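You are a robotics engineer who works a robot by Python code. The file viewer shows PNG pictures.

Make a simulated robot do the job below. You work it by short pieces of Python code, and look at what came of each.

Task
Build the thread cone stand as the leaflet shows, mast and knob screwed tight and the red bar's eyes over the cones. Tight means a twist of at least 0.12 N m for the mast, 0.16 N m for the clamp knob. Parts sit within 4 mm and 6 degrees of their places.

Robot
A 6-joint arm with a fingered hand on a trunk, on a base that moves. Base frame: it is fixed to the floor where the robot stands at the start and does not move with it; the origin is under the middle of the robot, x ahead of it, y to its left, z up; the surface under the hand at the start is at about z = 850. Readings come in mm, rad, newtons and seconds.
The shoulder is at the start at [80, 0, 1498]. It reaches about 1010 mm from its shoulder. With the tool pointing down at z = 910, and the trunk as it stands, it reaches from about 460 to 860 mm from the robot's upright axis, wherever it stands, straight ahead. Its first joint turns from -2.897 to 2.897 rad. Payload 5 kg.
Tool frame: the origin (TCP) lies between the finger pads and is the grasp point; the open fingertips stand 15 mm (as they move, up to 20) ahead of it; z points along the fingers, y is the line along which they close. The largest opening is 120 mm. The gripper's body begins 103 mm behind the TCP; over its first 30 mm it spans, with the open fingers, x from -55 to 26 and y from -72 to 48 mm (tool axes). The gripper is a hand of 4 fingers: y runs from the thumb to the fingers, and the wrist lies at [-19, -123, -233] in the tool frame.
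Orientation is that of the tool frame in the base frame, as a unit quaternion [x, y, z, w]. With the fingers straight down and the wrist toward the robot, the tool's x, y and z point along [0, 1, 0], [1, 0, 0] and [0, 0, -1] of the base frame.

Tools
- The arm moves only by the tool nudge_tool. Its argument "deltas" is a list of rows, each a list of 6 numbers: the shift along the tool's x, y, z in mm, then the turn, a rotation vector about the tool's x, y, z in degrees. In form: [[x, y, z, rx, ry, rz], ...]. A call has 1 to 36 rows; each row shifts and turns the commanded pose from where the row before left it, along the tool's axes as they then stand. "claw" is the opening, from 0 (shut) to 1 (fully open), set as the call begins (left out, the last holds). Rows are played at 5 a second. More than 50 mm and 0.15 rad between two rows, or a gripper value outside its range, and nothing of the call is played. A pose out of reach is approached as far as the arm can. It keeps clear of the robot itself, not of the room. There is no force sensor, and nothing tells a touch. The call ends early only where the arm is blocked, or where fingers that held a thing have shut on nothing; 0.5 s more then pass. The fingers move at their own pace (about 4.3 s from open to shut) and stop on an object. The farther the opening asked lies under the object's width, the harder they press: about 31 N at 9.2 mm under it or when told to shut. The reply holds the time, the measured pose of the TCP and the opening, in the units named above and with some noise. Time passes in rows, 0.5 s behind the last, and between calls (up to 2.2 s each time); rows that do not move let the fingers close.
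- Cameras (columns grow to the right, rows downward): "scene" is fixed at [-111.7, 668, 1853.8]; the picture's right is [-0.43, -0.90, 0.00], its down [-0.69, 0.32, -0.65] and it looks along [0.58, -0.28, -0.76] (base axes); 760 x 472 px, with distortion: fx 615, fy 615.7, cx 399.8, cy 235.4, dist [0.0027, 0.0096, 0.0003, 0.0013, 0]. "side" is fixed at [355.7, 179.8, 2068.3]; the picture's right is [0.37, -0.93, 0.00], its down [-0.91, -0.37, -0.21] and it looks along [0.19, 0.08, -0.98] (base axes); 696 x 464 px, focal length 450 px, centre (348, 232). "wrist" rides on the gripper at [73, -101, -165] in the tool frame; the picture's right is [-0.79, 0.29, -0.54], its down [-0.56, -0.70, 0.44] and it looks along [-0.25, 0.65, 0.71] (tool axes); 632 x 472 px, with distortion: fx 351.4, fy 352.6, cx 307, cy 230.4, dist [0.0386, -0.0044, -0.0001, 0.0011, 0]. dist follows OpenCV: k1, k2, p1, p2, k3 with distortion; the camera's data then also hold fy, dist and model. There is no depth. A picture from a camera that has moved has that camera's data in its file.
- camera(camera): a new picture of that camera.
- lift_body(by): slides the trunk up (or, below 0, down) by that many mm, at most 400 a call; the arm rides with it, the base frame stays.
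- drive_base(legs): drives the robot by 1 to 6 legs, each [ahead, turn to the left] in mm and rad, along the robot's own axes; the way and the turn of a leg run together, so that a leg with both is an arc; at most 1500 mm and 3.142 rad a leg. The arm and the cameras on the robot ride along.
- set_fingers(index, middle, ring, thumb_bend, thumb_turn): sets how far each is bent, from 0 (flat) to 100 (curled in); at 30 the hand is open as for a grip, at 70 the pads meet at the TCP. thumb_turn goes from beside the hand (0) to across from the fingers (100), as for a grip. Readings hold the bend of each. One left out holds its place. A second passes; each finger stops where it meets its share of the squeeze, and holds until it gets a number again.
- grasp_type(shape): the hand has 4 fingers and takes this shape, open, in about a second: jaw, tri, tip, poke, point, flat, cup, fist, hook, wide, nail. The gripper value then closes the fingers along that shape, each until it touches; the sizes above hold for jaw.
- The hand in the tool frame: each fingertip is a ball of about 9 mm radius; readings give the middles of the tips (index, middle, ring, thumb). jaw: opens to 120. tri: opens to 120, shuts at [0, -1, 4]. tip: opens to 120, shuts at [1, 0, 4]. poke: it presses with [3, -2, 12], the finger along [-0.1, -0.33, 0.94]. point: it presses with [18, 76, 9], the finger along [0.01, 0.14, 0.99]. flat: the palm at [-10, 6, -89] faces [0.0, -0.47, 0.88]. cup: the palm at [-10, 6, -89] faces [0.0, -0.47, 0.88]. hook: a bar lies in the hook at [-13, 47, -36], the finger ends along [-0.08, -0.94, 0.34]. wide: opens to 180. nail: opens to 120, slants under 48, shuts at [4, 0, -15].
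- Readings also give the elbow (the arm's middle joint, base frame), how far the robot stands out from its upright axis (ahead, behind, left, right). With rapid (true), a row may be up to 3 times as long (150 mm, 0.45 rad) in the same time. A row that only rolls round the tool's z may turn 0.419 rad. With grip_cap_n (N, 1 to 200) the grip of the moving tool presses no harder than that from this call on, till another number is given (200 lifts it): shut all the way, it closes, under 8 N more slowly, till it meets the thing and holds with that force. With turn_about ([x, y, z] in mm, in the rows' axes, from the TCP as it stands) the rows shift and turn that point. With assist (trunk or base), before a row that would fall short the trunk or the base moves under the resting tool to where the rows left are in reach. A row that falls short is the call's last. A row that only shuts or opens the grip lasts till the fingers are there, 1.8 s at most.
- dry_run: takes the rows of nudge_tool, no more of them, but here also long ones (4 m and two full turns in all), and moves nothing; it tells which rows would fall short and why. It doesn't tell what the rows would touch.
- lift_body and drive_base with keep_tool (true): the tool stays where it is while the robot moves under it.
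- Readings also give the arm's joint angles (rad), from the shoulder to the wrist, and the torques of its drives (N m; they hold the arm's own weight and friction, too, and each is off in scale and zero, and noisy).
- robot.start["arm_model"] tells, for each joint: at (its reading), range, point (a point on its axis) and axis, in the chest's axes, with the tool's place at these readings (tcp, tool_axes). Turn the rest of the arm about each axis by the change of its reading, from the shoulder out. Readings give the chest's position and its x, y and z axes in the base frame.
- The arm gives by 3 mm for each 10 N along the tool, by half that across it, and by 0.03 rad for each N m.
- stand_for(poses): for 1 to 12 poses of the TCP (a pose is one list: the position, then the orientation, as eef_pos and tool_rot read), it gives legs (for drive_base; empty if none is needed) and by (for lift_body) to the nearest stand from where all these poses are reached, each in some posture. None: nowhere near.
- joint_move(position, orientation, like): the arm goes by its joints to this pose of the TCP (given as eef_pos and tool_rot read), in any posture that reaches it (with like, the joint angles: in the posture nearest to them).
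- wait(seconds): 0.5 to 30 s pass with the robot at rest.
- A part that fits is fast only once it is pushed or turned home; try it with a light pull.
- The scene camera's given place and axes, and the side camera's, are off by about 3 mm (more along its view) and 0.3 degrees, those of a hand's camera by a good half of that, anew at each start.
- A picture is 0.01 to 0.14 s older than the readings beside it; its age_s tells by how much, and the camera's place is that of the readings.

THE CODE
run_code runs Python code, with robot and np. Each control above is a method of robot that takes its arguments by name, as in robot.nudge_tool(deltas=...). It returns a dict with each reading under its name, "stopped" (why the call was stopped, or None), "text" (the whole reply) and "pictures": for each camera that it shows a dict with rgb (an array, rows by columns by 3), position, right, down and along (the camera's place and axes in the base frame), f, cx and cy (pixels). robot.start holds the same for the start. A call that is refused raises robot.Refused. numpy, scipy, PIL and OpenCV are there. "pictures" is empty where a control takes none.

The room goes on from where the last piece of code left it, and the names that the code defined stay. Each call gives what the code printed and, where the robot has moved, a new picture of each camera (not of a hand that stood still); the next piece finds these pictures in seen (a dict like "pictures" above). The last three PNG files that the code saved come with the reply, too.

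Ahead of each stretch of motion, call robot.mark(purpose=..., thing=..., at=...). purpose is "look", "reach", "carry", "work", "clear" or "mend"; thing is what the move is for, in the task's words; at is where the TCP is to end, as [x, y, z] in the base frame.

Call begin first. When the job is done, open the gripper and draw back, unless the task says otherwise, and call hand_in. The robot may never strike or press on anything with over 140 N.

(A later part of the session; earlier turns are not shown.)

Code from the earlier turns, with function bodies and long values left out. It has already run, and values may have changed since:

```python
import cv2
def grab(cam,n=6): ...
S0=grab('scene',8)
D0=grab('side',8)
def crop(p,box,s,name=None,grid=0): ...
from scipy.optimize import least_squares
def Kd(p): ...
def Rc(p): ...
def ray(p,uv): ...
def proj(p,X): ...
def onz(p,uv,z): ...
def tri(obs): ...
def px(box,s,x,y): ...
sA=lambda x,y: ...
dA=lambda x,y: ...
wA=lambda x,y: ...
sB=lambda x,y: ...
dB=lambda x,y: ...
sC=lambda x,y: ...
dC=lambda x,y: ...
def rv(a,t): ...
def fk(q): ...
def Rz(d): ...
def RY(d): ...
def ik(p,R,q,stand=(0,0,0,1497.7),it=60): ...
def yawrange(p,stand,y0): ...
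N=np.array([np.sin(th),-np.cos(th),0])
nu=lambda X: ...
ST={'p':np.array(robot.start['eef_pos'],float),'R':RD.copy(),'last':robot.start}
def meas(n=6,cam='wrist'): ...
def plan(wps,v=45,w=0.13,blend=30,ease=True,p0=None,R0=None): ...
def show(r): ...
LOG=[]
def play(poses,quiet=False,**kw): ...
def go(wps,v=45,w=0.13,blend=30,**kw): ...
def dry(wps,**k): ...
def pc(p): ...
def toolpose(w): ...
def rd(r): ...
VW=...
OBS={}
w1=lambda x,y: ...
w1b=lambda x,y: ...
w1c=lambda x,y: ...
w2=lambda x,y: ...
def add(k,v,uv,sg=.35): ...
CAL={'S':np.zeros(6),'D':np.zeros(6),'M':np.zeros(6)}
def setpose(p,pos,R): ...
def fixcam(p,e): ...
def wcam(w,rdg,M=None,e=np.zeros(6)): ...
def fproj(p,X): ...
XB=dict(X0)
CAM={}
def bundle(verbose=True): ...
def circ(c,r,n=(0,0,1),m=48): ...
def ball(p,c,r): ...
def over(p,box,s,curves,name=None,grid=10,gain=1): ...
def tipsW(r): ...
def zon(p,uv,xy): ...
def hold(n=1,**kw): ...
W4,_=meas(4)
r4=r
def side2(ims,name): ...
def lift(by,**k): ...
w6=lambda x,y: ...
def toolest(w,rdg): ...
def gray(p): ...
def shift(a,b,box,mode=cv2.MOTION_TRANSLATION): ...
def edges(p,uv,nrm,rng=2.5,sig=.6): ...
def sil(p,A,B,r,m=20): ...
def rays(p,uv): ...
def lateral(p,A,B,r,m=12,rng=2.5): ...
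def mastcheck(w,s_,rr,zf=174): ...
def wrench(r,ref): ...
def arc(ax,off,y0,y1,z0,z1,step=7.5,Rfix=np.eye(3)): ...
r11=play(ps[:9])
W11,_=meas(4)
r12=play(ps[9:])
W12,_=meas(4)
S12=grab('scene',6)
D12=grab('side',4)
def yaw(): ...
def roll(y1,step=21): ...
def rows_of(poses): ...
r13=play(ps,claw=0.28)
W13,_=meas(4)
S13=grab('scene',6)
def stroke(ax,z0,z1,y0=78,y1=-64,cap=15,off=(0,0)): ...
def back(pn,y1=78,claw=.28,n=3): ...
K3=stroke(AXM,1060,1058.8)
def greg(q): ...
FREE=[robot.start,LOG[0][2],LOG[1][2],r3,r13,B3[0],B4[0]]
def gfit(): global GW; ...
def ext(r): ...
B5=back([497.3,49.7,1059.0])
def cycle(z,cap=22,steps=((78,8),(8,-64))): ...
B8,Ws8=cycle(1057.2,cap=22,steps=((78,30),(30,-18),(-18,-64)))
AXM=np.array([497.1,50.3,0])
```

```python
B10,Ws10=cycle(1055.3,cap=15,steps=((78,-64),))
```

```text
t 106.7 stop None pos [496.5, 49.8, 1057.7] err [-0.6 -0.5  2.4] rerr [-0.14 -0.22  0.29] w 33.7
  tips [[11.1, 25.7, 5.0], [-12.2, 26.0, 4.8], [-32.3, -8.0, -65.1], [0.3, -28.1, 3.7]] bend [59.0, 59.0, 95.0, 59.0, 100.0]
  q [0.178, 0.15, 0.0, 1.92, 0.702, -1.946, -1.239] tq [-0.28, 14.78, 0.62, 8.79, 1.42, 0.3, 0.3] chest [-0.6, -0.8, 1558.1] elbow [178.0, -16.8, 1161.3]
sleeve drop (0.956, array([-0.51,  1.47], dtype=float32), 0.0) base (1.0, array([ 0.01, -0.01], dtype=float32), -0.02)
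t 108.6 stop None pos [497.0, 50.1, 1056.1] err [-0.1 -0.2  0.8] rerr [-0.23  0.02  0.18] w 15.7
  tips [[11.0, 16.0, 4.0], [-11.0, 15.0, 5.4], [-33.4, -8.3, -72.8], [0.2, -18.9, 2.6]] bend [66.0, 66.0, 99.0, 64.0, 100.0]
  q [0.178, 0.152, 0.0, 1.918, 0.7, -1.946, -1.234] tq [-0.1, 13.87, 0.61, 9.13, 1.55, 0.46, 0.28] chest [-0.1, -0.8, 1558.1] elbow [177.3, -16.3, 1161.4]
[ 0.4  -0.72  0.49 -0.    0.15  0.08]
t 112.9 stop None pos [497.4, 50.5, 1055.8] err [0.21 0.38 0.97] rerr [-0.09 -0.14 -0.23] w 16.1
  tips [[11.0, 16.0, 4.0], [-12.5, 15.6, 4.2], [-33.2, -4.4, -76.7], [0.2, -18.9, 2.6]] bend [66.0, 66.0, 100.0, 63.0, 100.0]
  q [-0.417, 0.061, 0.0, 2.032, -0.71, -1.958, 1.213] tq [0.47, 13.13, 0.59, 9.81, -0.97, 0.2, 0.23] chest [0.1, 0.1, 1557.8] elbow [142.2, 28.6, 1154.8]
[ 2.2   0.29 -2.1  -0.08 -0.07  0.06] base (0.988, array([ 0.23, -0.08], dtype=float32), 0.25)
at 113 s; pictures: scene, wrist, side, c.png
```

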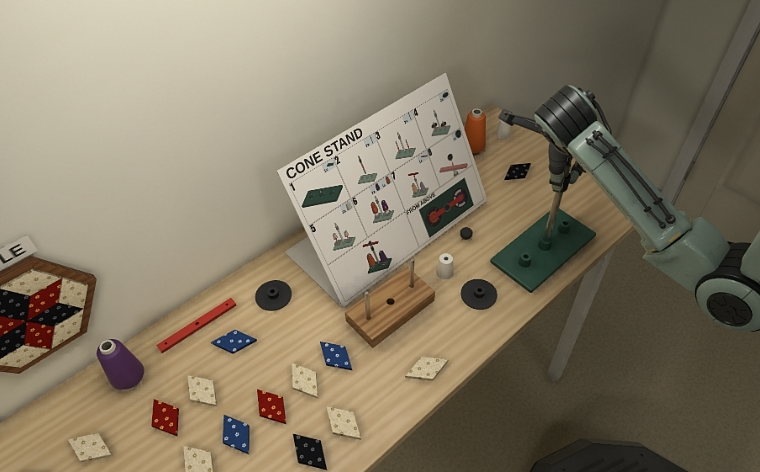

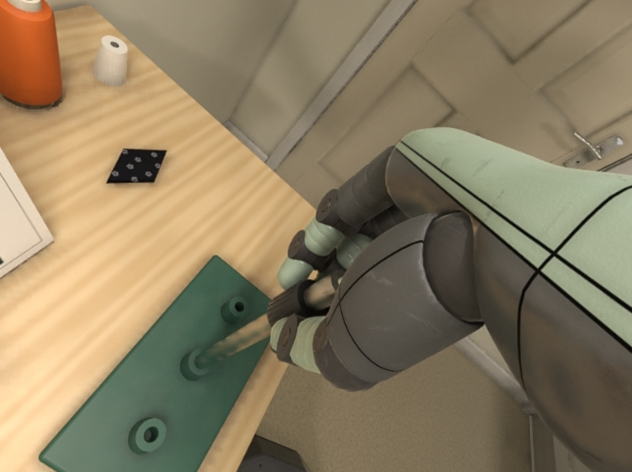

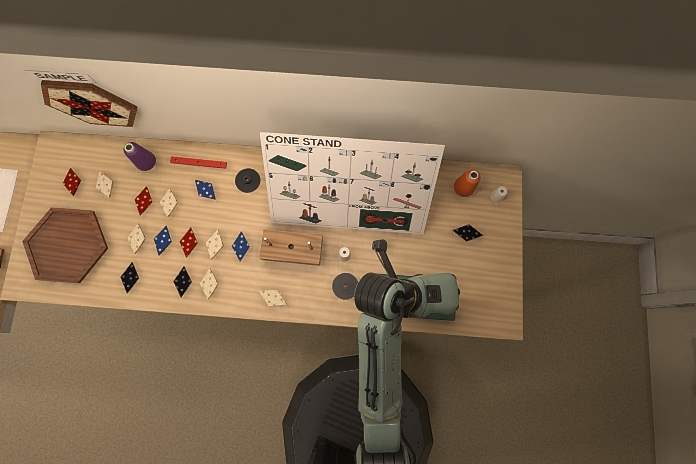

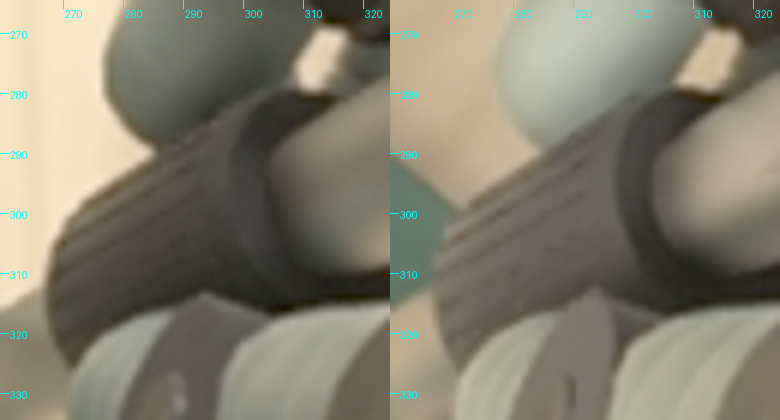

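```python
B11,Ws11=cycle(1054.6,cap=18,steps=((78,20),(20,-64)))
print(shift(B10[2],B11[2],(558,168,572,196)))
side2([over(w,(175,340,225,385),10,[],gain=1.8) for w in(W13,B8[1],B11[1])],'b.png')
```

```text
t 116.9 stop None pos [496.2, 49.9, 1056.6] err [-0.9 -0.4  2. ] rerr [ 0.09 -0.24  0.41] w 34.2
  tips [[12.5, 24.9, 5.5], [-12.7, 25.9, 5.0], [-32.8, -8.2, -66.5], [0.0, -27.4, 2.4]] bend [59.0, 59.0, 95.0, 58.0, 100.0]
  q [0.178, 0.152, 0.0, 1.92, 0.705, -1.946, -1.236] tq [0.44, 14.62, 0.63, 8.94, 1.39, 0.38, 0.23] chest [0.7, 0.2, 1558.6] elbow [176.0, -17.8, 1164.0]
sleeve drop (0.993, array([-0.52,  1.74], dtype=float32), 0.0) base (1.0, array([-0.01, -0.01], dtype=float32), -0.04)
t 118.8 stop None pos [496.5, 49.7, 1056.6] err [-0.6 -0.6  2. ] rerr [0.24 0.09 0.18] w 15.7
  tips [[10.8, 13.7, 6.0], [-10.6, 13.5, 5.1], [-32.9, -8.7, -72.1], [-0.4, -19.1, 2.5]] bend [67.0, 67.0, 99.0, 62.0, 100.0]
  q [0.18, 0.154, 0.0, 1.916, 0.709, -1.948, -1.232] tq [0.35, 14.66, 0.59, 9.23, 1.35, 0.34, 0.26] chest [1.1, 0.2, 1558.6] elbow [180.2, -18.9, 1159.5]
[ 0.32  0.63 -0.5   0.01  0.06  0.03]
t 121.2 stop None pos [496.5, 50.4, 1056.3] err [-0.79  0.03  1.89] rerr [0.07 0.09 0.2 ] w 14.1
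  tips [[11.6, 11.4, 4.2], [-11.9, 15.2, 5.3], [-32.4, -5.3, -78.0], [-3.7, -18.9, 2.7]] bend [69.0, 66.0, 100.0, 63.0, 100.0]
  q [0.033, -0.103, 0.0, 2.213, 0.232, -1.503, -0.33] tq [1.47, 9.63, 0.66, 10.41, 0.23, 1.56, 0.34] chest [0.8, 0.5, 1557.9] elbow [73.0, 0.6, 1148.5]
[ 0.27  2.29  0.3  -0.04  0.24  0.26] base (0.999, array([-0.03, -0.01], dtype=float32), -0.08)
t 124.1 stop None pos [501.6, 47.8, 1059.8] err [ 4.41 -2.32  5.67] rerr [-0.23 -0.52  0.02] w 6.6
  tips [[11.3, 5.6, 2.9], [-11.7, 10.8, 4.4], [-32.4, -5.3, -78.0], [3.3, -7.0, -0.1]] bend [71.0, 69.0, 100.0, 67.0, 100.0]
  q [-0.412, 0.063, 0.0, 2.037, -0.716, -1.951, 1.204] tq [-3.2, 7.93, 0.67, 7.21, 1.36, -1.9, 0.04] chest [0.9, -1.6, 1558.2] elbow [139.8, 24.2, 1154.4]
[10.22 -7.04  4.69  0.01  0.06  0.29] base (0.978, array([ 0.6 , -0.83], dtype=float32), 0.88)
(0.996, array([-0.06,  0.18], dtype=float32), 0.0)
at 124 s; pictures: scene, wrist, side, c.png, b.png
```

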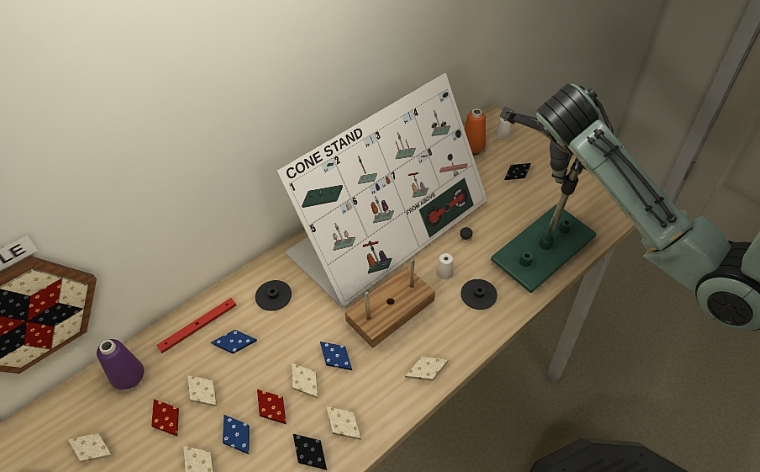

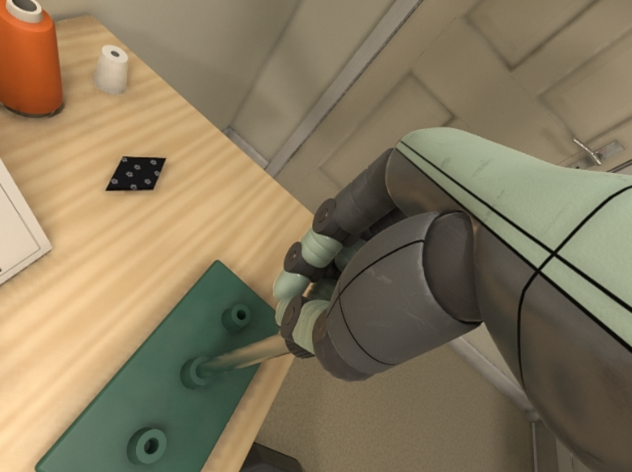

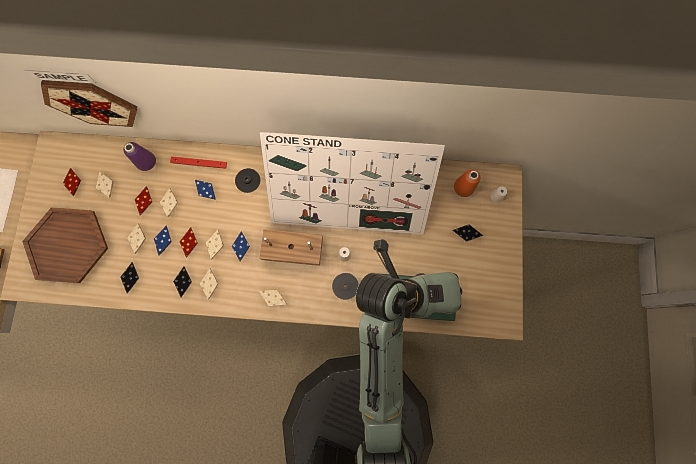

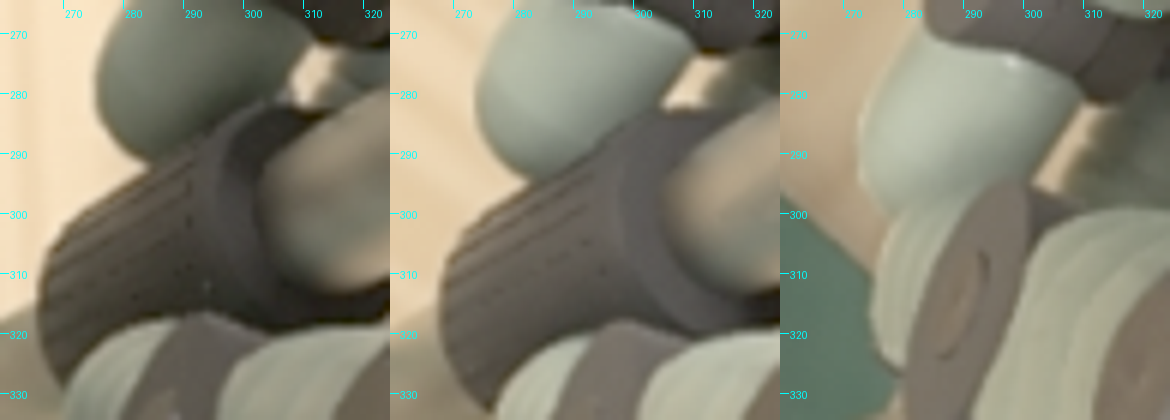

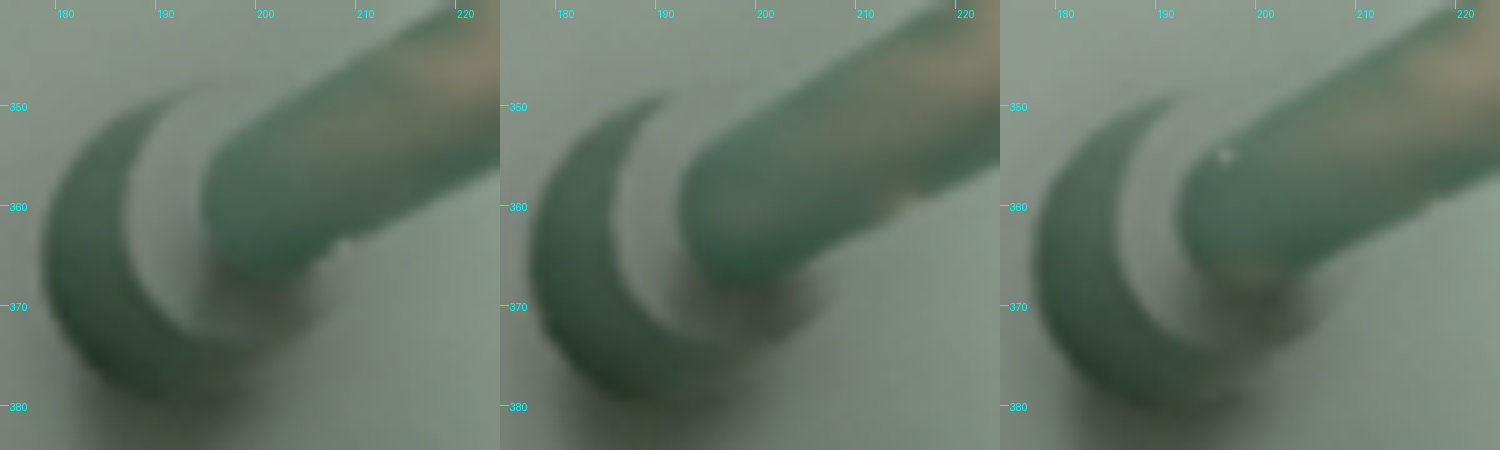

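```python
Sx=grab('scene',8);Dx=grab('side',8);Wx,_=meas(6);rx=ST['last']
side2([over(w,(480,130,610,300),5,[],gain=1.6) for w in(S12,Sx)],'a.png')
side2([over(w,(365,260,470,330),7,[],gain=1.6) for w in(D12,Dx)],'b.png')
over(Wx,(100,220,380,472),4,[],'c.png',20,gain=1.6)
print(LOG[-2][2]['fingertips'],rx['text'])
```

```text
[[11.6, 11.4, 4.2], [-11.9, 15.2, 5.3], [-32.4, -5.3, -78.0], [-3.7, -18.9, 2.7]] clock: 124.1
eef_pos: [501.6, 47.8, 1059.8]
tool_rot: [0.974, 0.225, 0.004, 0.003]
gripper_width: 6.6
shape: tri
bend: [71.0, 69.0, 100.0, 67.0, 100.0]
fingertips: [[11.3, 5.6, 2.9], [-11.7, 10.8, 4.4], [-32.4, -5.3, -78.0], [3.3, -7.0, -0.1]]
joint angles: [-0.412, 0.063, 0.0, 2.037, -0.716, -1.951, 1.204]
joint torques: [-3.2, 7.93, 0.67, 7.21, 1.36, -1.9, 0.04]
elbow: [139.8, 24.2, 1154.4]
joints allow a turn about the tool's z of: [0.0, -2.618]
trunk travel left (down, up): [-837.0, 3.0]
robot x, y, heading: [0.9, -1.1, -0.002]
stands out: [546.0, 296.0, 338.0, 338.0]
chest position: [0.9, -1.6, 1558.2]
chest axes: [[1.0, -0.0005, -0.0009], [0.0005, 1.0, 0.0012], [0.0009, -0.0012, 1.0]]
at 124 s; pictures: a.png, b.png, c.png
```

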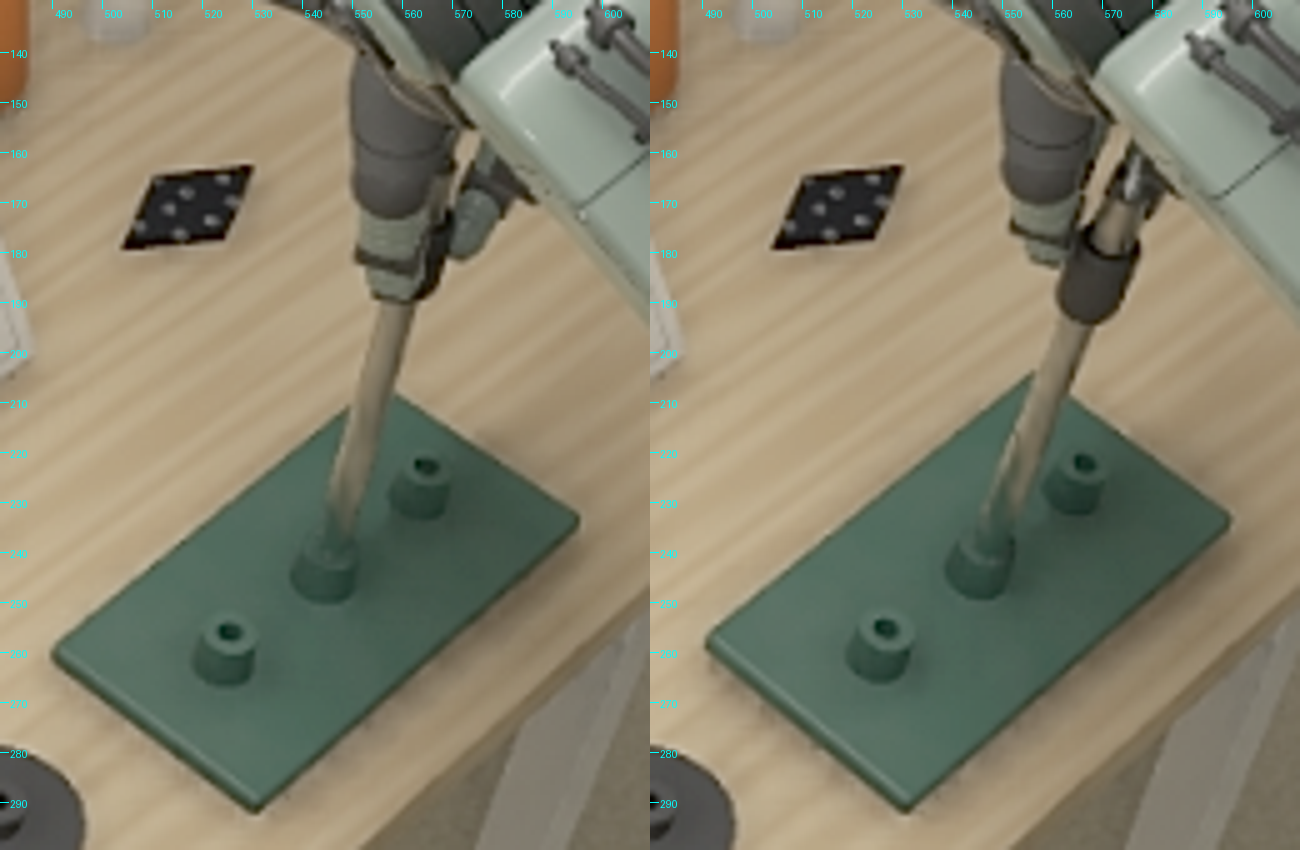

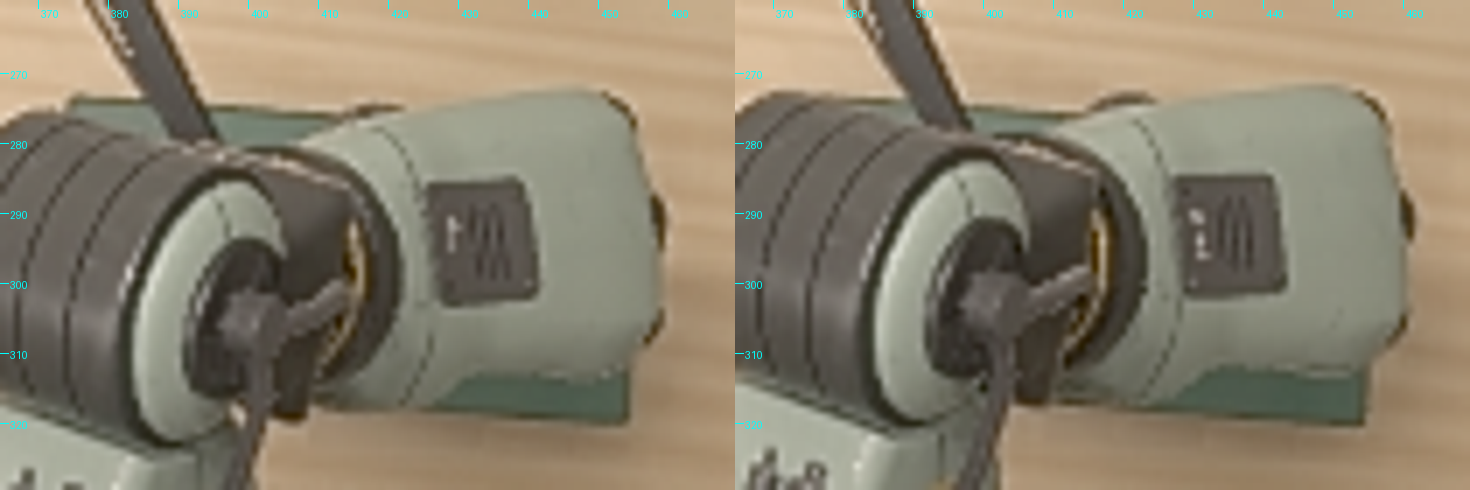

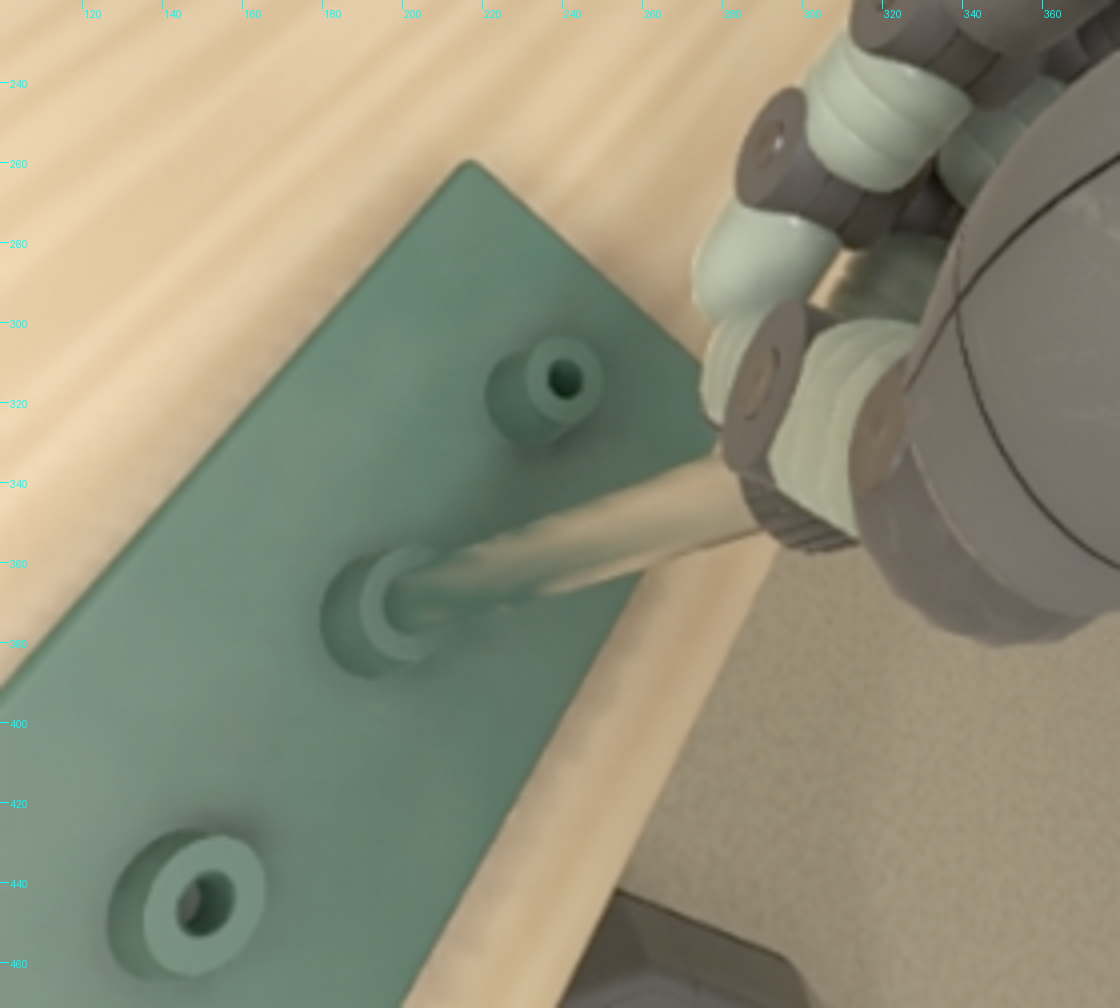

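```python
pt=ST['p']+20*N+[0,0,1]
robot.mark(purpose='mend',thing='mast and base',at=pt.tolist())
r=go([(pt,ST['R'])],v=2.5);print(ext(r))
Sy=grab('scene',8);Wy,_=meas(4)
print('base',shift(S12,Sy,(485,250,560,295),cv2.MOTION_EUCLIDEAN))
side2([over(w,(480,130,610,300),5,[],gain=1.6) for w in(S12,Sy)],'a.png')
```

```text
t 126.4 stop None pos [516.2, 52.8, 1057.7] err [ 0.   -3.53  2.57] rerr [-0.06 -0.25  0.02] w 0.3
  tips [[11.8, 4.5, 4.0], [-10.8, 10.7, 6.2], [-32.4, -5.3, -78.0], [1.9, -4.0, 1.0]] bend [71.0, 69.0, 100.0, 72.0, 100.0]
  q [-0.407, 0.103, 0.0, 1.983, -0.709, -1.943, 1.208] tq [-4.32, 12.02, 0.61, 9.12, 1.49, -0.63, 0.15] chest [0.8, -1.8, 1558.2] elbow [152.7, 31.9, 1155.6]
[ 7.17 -9.35  0.84 -0.04  0.12  0.11]
base (0.992, array([ 0.16, -0.14], dtype=float32), 0.28)
at 126 s; pictures: scene, wrist, side, a.png
```

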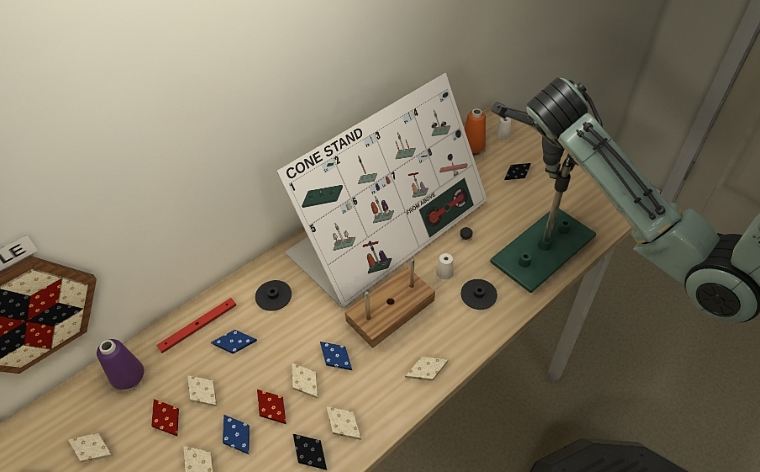

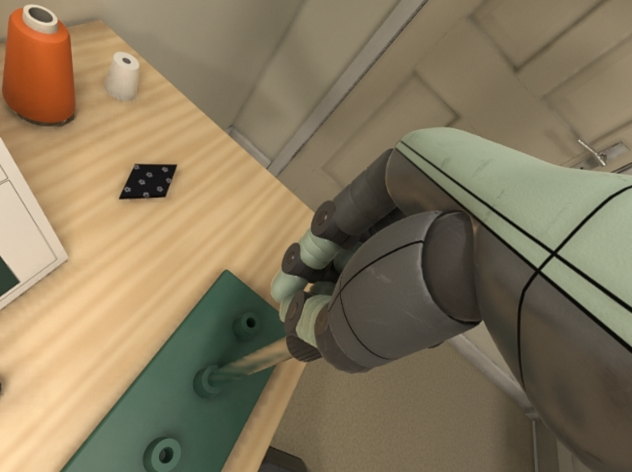

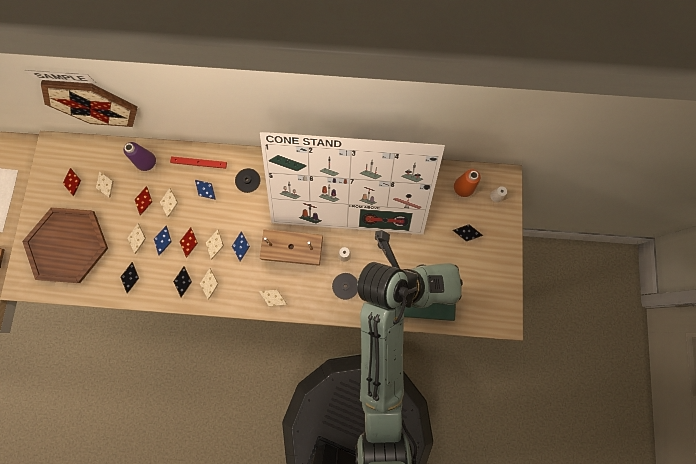

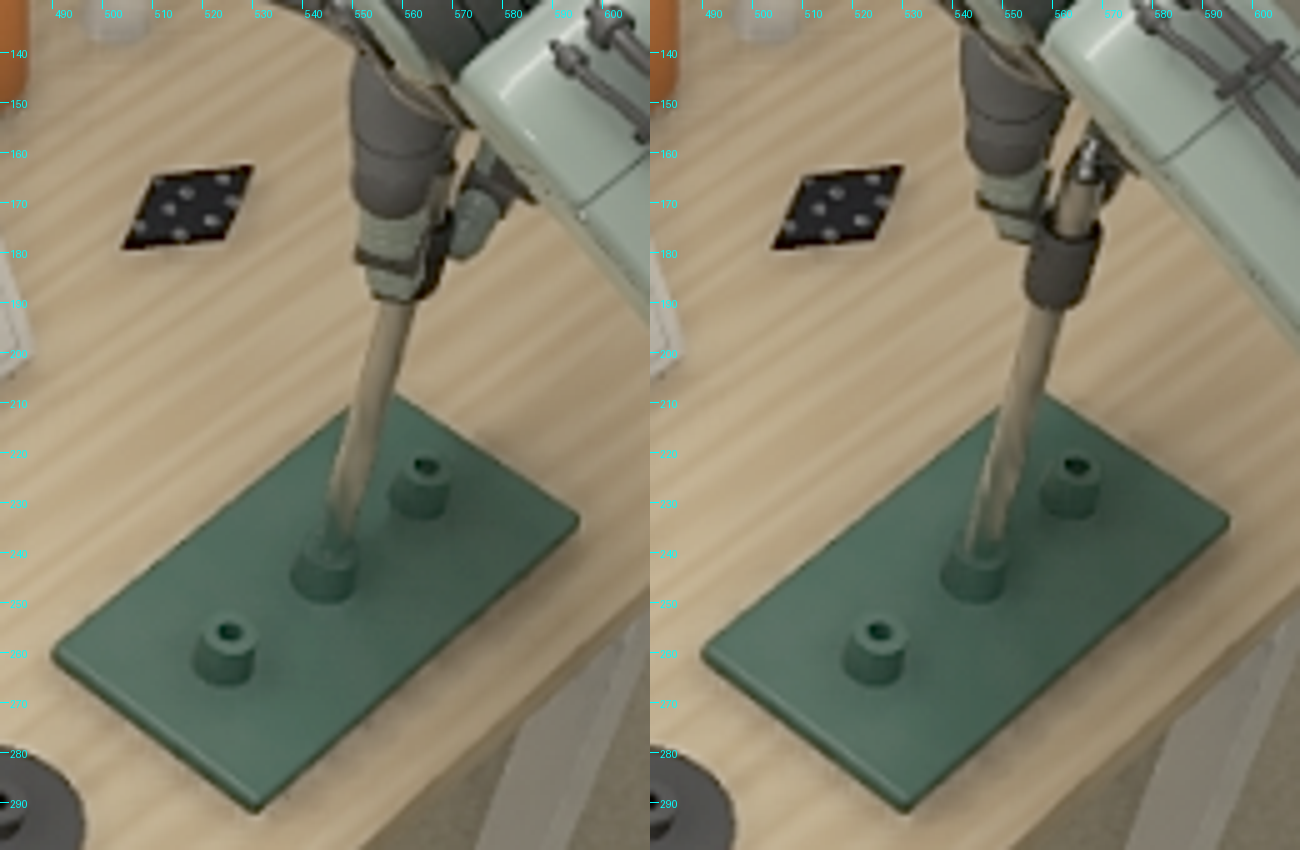

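```python
robot.mark(purpose='clear',thing='mast',at=[545,100,1135])
p0=ST['p']
ps=[(p0+N*k*1.2,ST['R']) for k in(1,2,3,4)]
ps+=plan([(p0+N*22+[0,0,35],RY(-58)),(p0+N*35+[0,0,80],RY(-35)),([548,130,1135],RY(5))],v=25,p0=ps[-1][0],R0=ps[-1][1])
print(robot.dry_run(deltas=rows_of(ps))['text'])
r20=play(ps,claw=0.4);FREE.append(r20)
W20,_=meas(4);S20=grab('scene',8)
print('base',shift(S13,S20,(485,250,560,295),cv2.MOTION_EUCLIDEAN))
robot.mark(purpose='reach',thing='spindle',at=[512,351,953])
r=robot.grasp_type(shape='tip');show(r);FREE.append(r)
r21=go([([522,300,1040],RY(40)),([512.5,350.5,990],RY(45))],claw=0.33);FREE.append(r21)
W21,_=meas(6);S21=grab('scene',6)
cw=wcam(W21,rd(r21))
over(cw,(120,200,400,440),5,[circ(XB[k],4) for k in('spinL','spinR','spinLb','spinRb')]+[ball(cw,t,8) for t in tipsW(r21)],'a.png',20)
```

```text
every row is in reach
fingertips at the last pose, as now bent (base frame): [[551.0, 142.0, 1134.0], [558.0, 120.0, 1132.0], [545.0, 97.0, 1216.0], [543.0, 132.0, 1137.0]]
t 130.1 stop None pos [547.4, 130.1, 1137.0] err [-0.6  0.1  2. ] rerr [-0.01  0.16  0.11] w 47.0
  tips [[11.8, 32.9, 5.2], [-11.6, 33.2, 5.1], [-33.6, -9.2, -65.1], [0.6, -33.5, 3.6]] bend [54.0, 54.0, 95.0, 55.0, 100.0]
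  q [-0.279, 0.131, 0.0, 2.218, -0.113, -1.712, 0.136] tq [0.45, 13.88, 0.64, 8.95, 0.33, 1.34, 0.24] chest [-0.0, -0.5, 1557.3] elbow [168.4, 23.8, 1159.9]
base (0.997, array([-0.02, -0.07], dtype=float32), 0.03)
t 131.0 stop None pos [548.2, 129.8, 1137.0] err [ 0.2 -0.2  2. ] rerr [-0.01  0.16  0.11] w 112.8
  tips [[0.7, 66.9, 3.6], [-12.5, -2.5, -50.9], [-33.6, -9.2, -65.1], [0.4, -70.6, 1.8]] bend [31.0, 91.0, 95.0, 23.0, 97.0]
  q [-0.279, 0.129, 0.0, 2.218, -0.115, -1.71, 0.136] tq [0.09, 14.11, 0.56, 9.11, 0.29, 1.4, 0.28] chest [0.4, -0.3, 1557.3] elbow [168.4, 23.8, 1159.9]
t 133.2 stop None pos [511.4, 350.5, 990.5] err [-1.1  0.   0.5] rerr [-0.21  0.09 -0.03] w 40.3
  tips [[0.2, 27.6, 5.5], [-11.1, -3.5, -56.0], [-32.7, -7.7, -64.9], [0.4, -29.2, 3.0]] bend [56.0, 93.0, 95.0, 56.0, 100.0]
  q [-0.611, 0.155, 0.0, 1.717, 0.11, -1.239, -0.178] tq [0.55, 15.72, 0.65, 11.12, 0.73, 1.47, 0.29] chest [0.5, -0.1, 1557.3] elbow [164.2, 59.4, 1160.8]
at 133 s; pictures: scene, wrist, side, a.png
```

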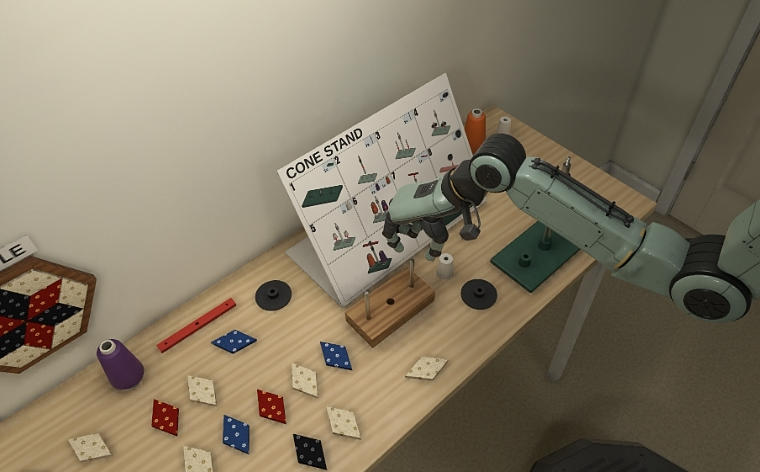

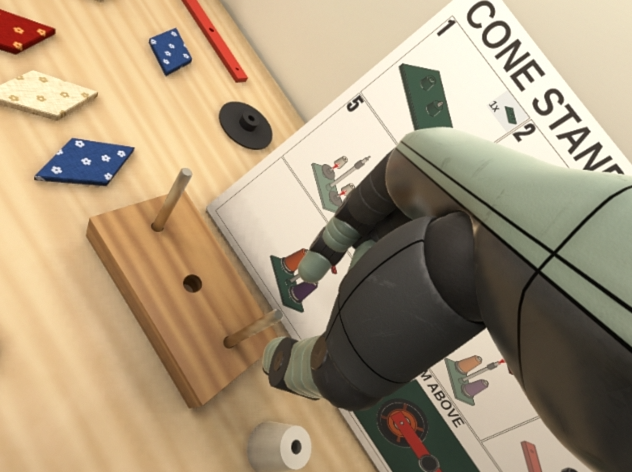

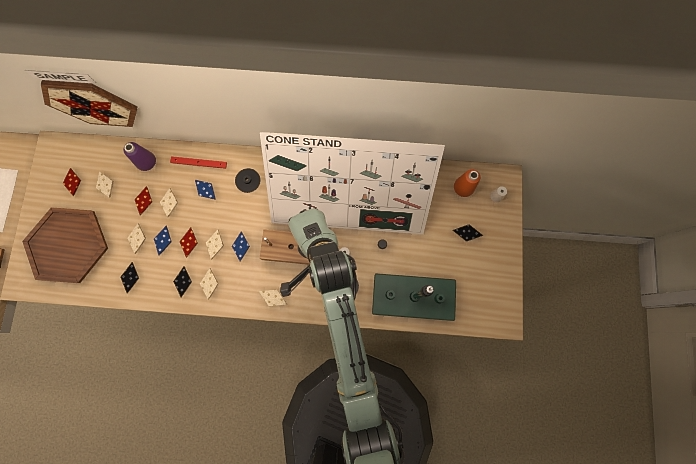

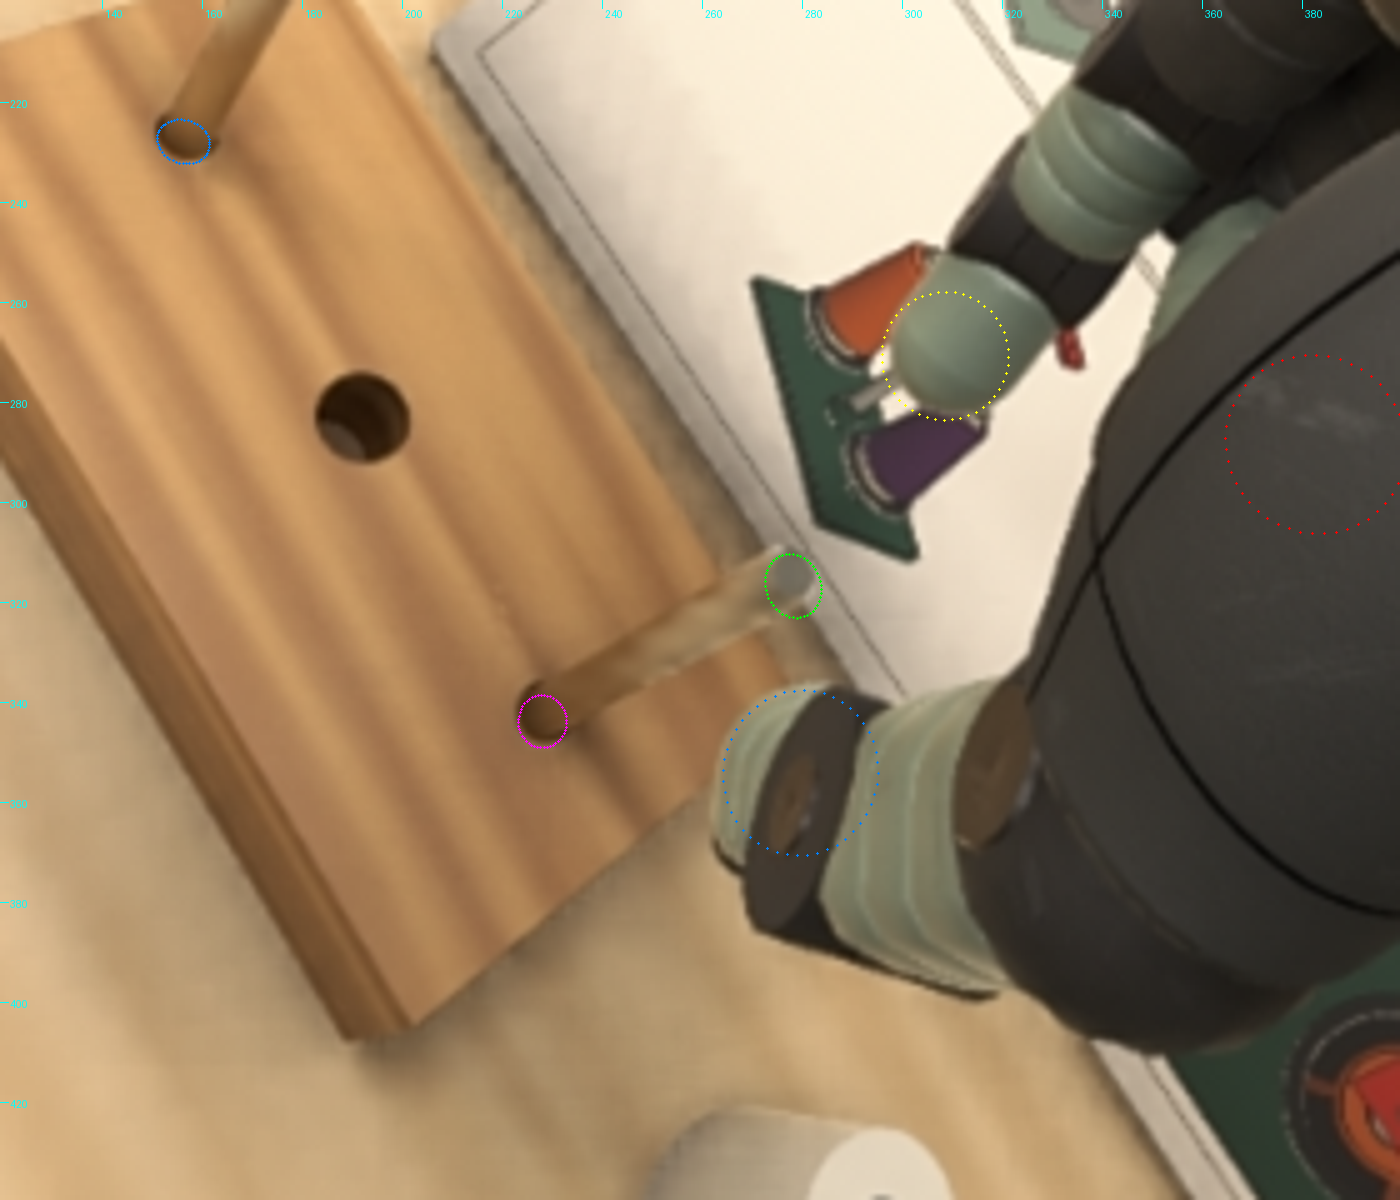

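```python
def cfit(p,c,r,n=(0,0,1),rng=2.5,mask=None):
    """2D shift and scale of a projected circle onto the picture's edges -> centre pixel, radius"""
    u0=fproj(p,circ(c,r,n,40));c0=fproj(p,c)[0];x=np.array([0,0,1.])
    for it,rg in enumerate((rng,rng*.7,1.2)):
        u=c0+x[:2]+(u0-c0)*x[2];t=np.roll(u,-1,0)-np.roll(u,1,0);nr=np.c_[t[:,1],-t[:,0]];nr/=np.linalg.norm(nr,axis=1)[:,None]
        e,st=edges(p,u,nr,rg);ok=st>0
        if mask is not None: ok&=mask(u)
        if ok.sum()<8:return None
        s=least_squares(lambda x:(((c0+x[:2]+(u0-c0)*x[2])-e)*nr).sum(1)[ok],x,loss='cauchy',f_scale=.3);x=s.x
    return c0+x[:2],r*x[2],float(np.median(np.abs(s.fun))),x[:2]
RAD={'sockL':5,'sockR':5,'discA':4.5,'discB':4.5,'adA':4.5,'adB':4.5,'mastb':7.5,'orange':8}
NEW={'W11':(W11,r11),'W12':(W12,r12),'W13':(W13,r13),'W21':(W21,r21),'W20':(W20,r20),'K3':(K3[3],K3[1]),'W4':(W4,r4)}
for v,(w,rr) in NEW.items():
    VW[v]=(w,rd(rr));c=wcam(w,rd(rr))
    for k,ra_ in RAD.items():
        u=fproj(c,XB[k])[0]
        if (XB[k]-c['position'])@c['along']<100 or not(10<u[0]<255 and 10<u[1]<460):continue
        if v=='W4' and k=='mastb':continue
        f=cfit(c,XB[k],ra_)
        if f and f[2]<.2 and abs(f[1]/ra_-1)<.2: add(k,v,f[0],.3);print(v,k,u,f[3],round(f[1],2),round(f[2],2))
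import inspect
PS=[.7,.12]
def bundle(verbose=True):
    vs=[v for v in VW if any(o[0]==v for k in OBS for o in OBS[k])];ks=[k for k in OBS if len(OBS[k])>1]
    def cams(x):
        c={'S':fixcam(S0,x[:6]),'D':fixcam(D0,x[6:12])}
        for i,v in enumerate(vs): c[v]=wcam(VW[v][0],VW[v][1],x[12:18],x[18+6*i:24+6*i])
        return c
    n0=18+6*len(vs);c0=cams(np.zeros(n0))
    for k in ks:
        if k not in XB: XB[k]=tri([(c0[v],uv) for v,uv,_ in OBS[k]])[0]
    by={}
    for i,k in enumerate(ks):
        for v,uv,sg in OBS[k]: by.setdefault(v,[]).append((i,uv[0],uv[1],sg))
    by={v:np.array(a) for v,a in by.items()}
    pri=np.r_[[2.5]*3,[.25]*3,[2.5]*3,[.25]*3,[1.5]*3,[.15]*3,([PS[0]]*3+[PS[1]]*3)*len(vs)]
    eq=[(ks.index(a),ks.index(b)) for a,b in[('sockL','sockR'),('discA','discB'),('adA','adB'),('orange','purple'),('spinL','spinR'),('barL','barR')]]
    cache={}
    def f(x):
        key=x[:n0].tobytes()
        if key not in cache:
            if len(cache)>3:cache.clear()
            cache[key]=cams(x)
        c=cache[key];X=x[n0:].reshape(-1,3)
        return np.concatenate([x[:n0]/pri,[(X[a,2]-X[b,2])/.2 for a,b in eq]]+[((fproj(c[v],X[a[:,0].astype(int)])-a[:,1:3])/a[:,3:]).ravel() for v,a in by.items()])
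    s=least_squares(f,np.r_[np.zeros(n0),np.concatenate([XB[k] for k in ks])],loss='soft_l1',f_scale=2,max_nfev=8)
    x=s.x;CAL.update(S=x[:6],D=x[6:12],M=x[12:18]);CAM.update(cams(x))
    sd=np.sqrt(np.diag(np.linalg.inv(s.jac.T@s.jac)))
    print('cost',s.cost,len(s.fun)-len(x));print(CAL,sd[12:18])
    for i,v in enumerate(vs): print(v,x[18+6*i:24+6*i])
    for i,k in enumerate(ks):
        XB[k]=x[n0+3*i:n0+3*i+3]
        if verbose is True or (verbose and k in verbose): print(k,XB[k],sd[n0+3*i:n0+3*i+3],[(v,round(float(np.linalg.norm(fproj(CAM[v],XB[k])[0]-uv)),1)) for v,uv,_ in OBS[k]])
w21=lambda x,y:px((120,200),5,x,y)
add('spinR','W21',w21(791,577),.4);add('spinRb','W21',w21(541,714),.6);add('spinLb','W21',w21(186,139),.6)
bundle(list(RAD)+['spinL','spinR','spinLb','spinRb','barc','barL','barR','knob','purple','leafBR','leafBL','k1'])
```

```text
W11 sockL [129.22 338.19] [-0.09  0.32] 5.07 0.1
W11 adA [ 29.14 174.59] [1.05 0.72] 4.11 0.1
W12 sockL [146.79 429.48] [0.03 1.77] 5.25 0.1
W12 sockR [238.92 306.27] [0.47 1.86] 4.81 0.1
W12 adB [126.25  46.11] [-0.12 -1.67] 4.97 0.17
W13 sockL [199.87 293.03] [ 0.42 -1.25] 4.65 0.09
W13 sockR [200.34 444.39] [ 0.36 -2.4 ] 4.76 0.17
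W13 discA [207.15 201.49] [ 0.27 -0.33] 3.74 0.1
W21 discB [250.77 117.46] [0.19 0.41] 3.66 0.1
W21 mastb [191.87 283.95] [ 0.37 -0.84] 7.36 0.12
W20 sockL [146.85 454.38] [-1.52 -0.12] 5.18 0.09
W20 adA [ 50.6  308.44] [-2.47  0.67] 4.17 0.09
K3 sockL [149.71 430.99] [-0.84  1.92] 5.25 0.1
K3 sockR [237.49 304.84] [1.55 2.37] 4.94 0.1
W4 discB [198.58 149.22] [-0.49 -0.17] 3.9 0.11
cost 277.2918775777816 204
{'S': array([ 0.  ,  0.  ,  0.01,  0.06, -0.21, -0.1 ]), 'D': array([ 0.  ,  0.  ,  0.  ,  0.07, -0.03,  0.04]), 'M': array([-0.07,  0.06,  0.03, -0.1 , -0.31, -0.02])} [0.79 0.65 1.31 0.09 0.11 0.09]
W0 [ 0.02 -0.01 -0.   -0.04 -0.05 -0.03]
W1 [-0.01  0.02 -0.01  0.06  0.06 -0.  ]
W2 [ 0.05  0.    0.02  0.08 -0.05  0.03]
W5 [-0.   -0.06 -0.02 -0.25  0.04  0.  ]
W6 [-0.01  0.01 -0.    0.01  0.03  0.04]
W11 [ 0.01  0.01  0.    0.02 -0.02  0.  ]
W12 [ 0.01 -0.01 -0.   -0.02  0.    0.  ]
W13 [-0.   -0.02 -0.01 -0.08  0.01  0.  ]
W21 [-0.   -0.03 -0.01 -0.05  0.01  0.02]
W20 [ 0.03 -0.01  0.   -0.04 -0.1  -0.02]
K3 [ 0.02 -0.01  0.   -0.04 -0.05  0.02]
W4 [ 0.   -0.01 -0.   -0.02  0.   -0.01]
sockL [478.24 110.81 883.97] [0.44 0.52 1.71] [('S', 0.6), ('D', 0.2), ('W1', 0.6), ('W6', 0.4), ('W11', 0.8), ('W12', 2.4), ('W13', 0.9), ('W20', 1.2), ('K3', 2.7)]
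sockR [518.21 -12.86 883.52] [0.5  0.59 1.73] [('S', 0.9), ('D', 0.3), ('W0', 2.0), ('W1', 0.9), ('W6', 1.3), ('W12', 1.9), ('W13', 1.2), ('K3', 2.7)]
spinL [481.45 456.47 962.99] [0.73 0.75 1.64] [('S', 0.4), ('D', 0.2), ('W2', 1.2), ('W6', 1.2), ('W5', 1.8)]
spinR [512.52 350.93 963.02] [0.66 0.63 1.64] [('S', 0.1), ('D', 0.3), ('W2', 1.1), ('W6', 1.0), ('W5', 0.6), ('W21', 2.0)]
spinLb [481.45 456.74 881.92] [1.03 1.11 3.01] [('S', 0.5), ('D', 0.1), ('W2', 0.9), ('W21', 0.8)]
spinRb [512.73 351.18 881.43] [1.59 0.76 3.97] [('S', 0.3), ('D', 0.1), ('W2', 0.9), ('W21', 1.3)]
mastb [496.89 404.34 882.92] [0.68 0.72 1.84] [('W6', 0.2), ('W5', 0.4), ('W21', 0.8)]
adA [534.01 264.91 896.76] [0.57 0.61 1.64] [('S', 0.2), ('D', 0.2), ('W2', 0.8), ('W6', 0.4), ('W5', 0.9), ('W11', 0.3), ('W20', 2.6)]
discA [455.88 230.21 867.98] [0.59 0.7  1.75] [('S', 0.3), ('D', 0.2), ('W6', 0.4), ('W13', 0.3)]
knob [598.04 179.92 867.17] [0.75 0.66 1.9 ] [('S', 0.3), ('D', 0.1), ('W1', 0.4), ('W2', 1.6)]
discB [627.4  598.44 869.  ] [1.04 0.98 1.86] [('S', 0.3), ('D', 0.5), ('W2', 0.4), ('W5', 0.7), ('W21', 0.1), ('W4', 0.9)]
barc [624.32 750.43 859.92] [1.25 1.39 2.13] [('S', 0.6), ('D', 0.1), ('W2', 0.7), ('W6', 0.3), ('W5', 0.6)]
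barL [606.23 812.8  859.71] [1.35 1.48 2.1 ] [('S', 0.7), ('D', 0.2), ('W5', 0.8)]
barR [642.22 688.01 860.19] [1.22 1.19 2.1 ] [('S', 0.5), ('D', 0.1), ('W2', 0.5), ('W5', 0.6)]
purple [569.44 888.08 962.56] [1.58 1.68 2.14] [('S', 1.2), ('D', 0.3)]
orange [836.37  26.36 964.05] [1.38 0.88 1.97] [('S', 0.5), ('D', 0.2), ('W0', 0.6)]
adB [850.71 -68.18 897.31] [1.11 0.94 1.69] [('S', 0.6), ('D', 0.1), ('W0', 0.2), ('W12', 2.3)]
k1 [710.66  15.33 853.33] [1.84 0.87 3.19] [('S', 0.6), ('D', 0.4), ('W0', 0.4), ('W1', 0.5), ('W6', 1.2)]
leafBR [669.72  85.3  853.95] [1.18 0.91 2.31] [('S', 0.7), ('D', 0.7), ('W0', 1.1), ('W1', 0.6), ('W2', 1.5)]
leafBL [541.22 485.4  856.65] [1.18 1.11 2.57] [('S', 0.3), ('D', 0.6), ('W2', 1.0), ('W6', 0.6), ('W5', 1.3)]
at 133 s; pictures: none, as the robot has not moved
```

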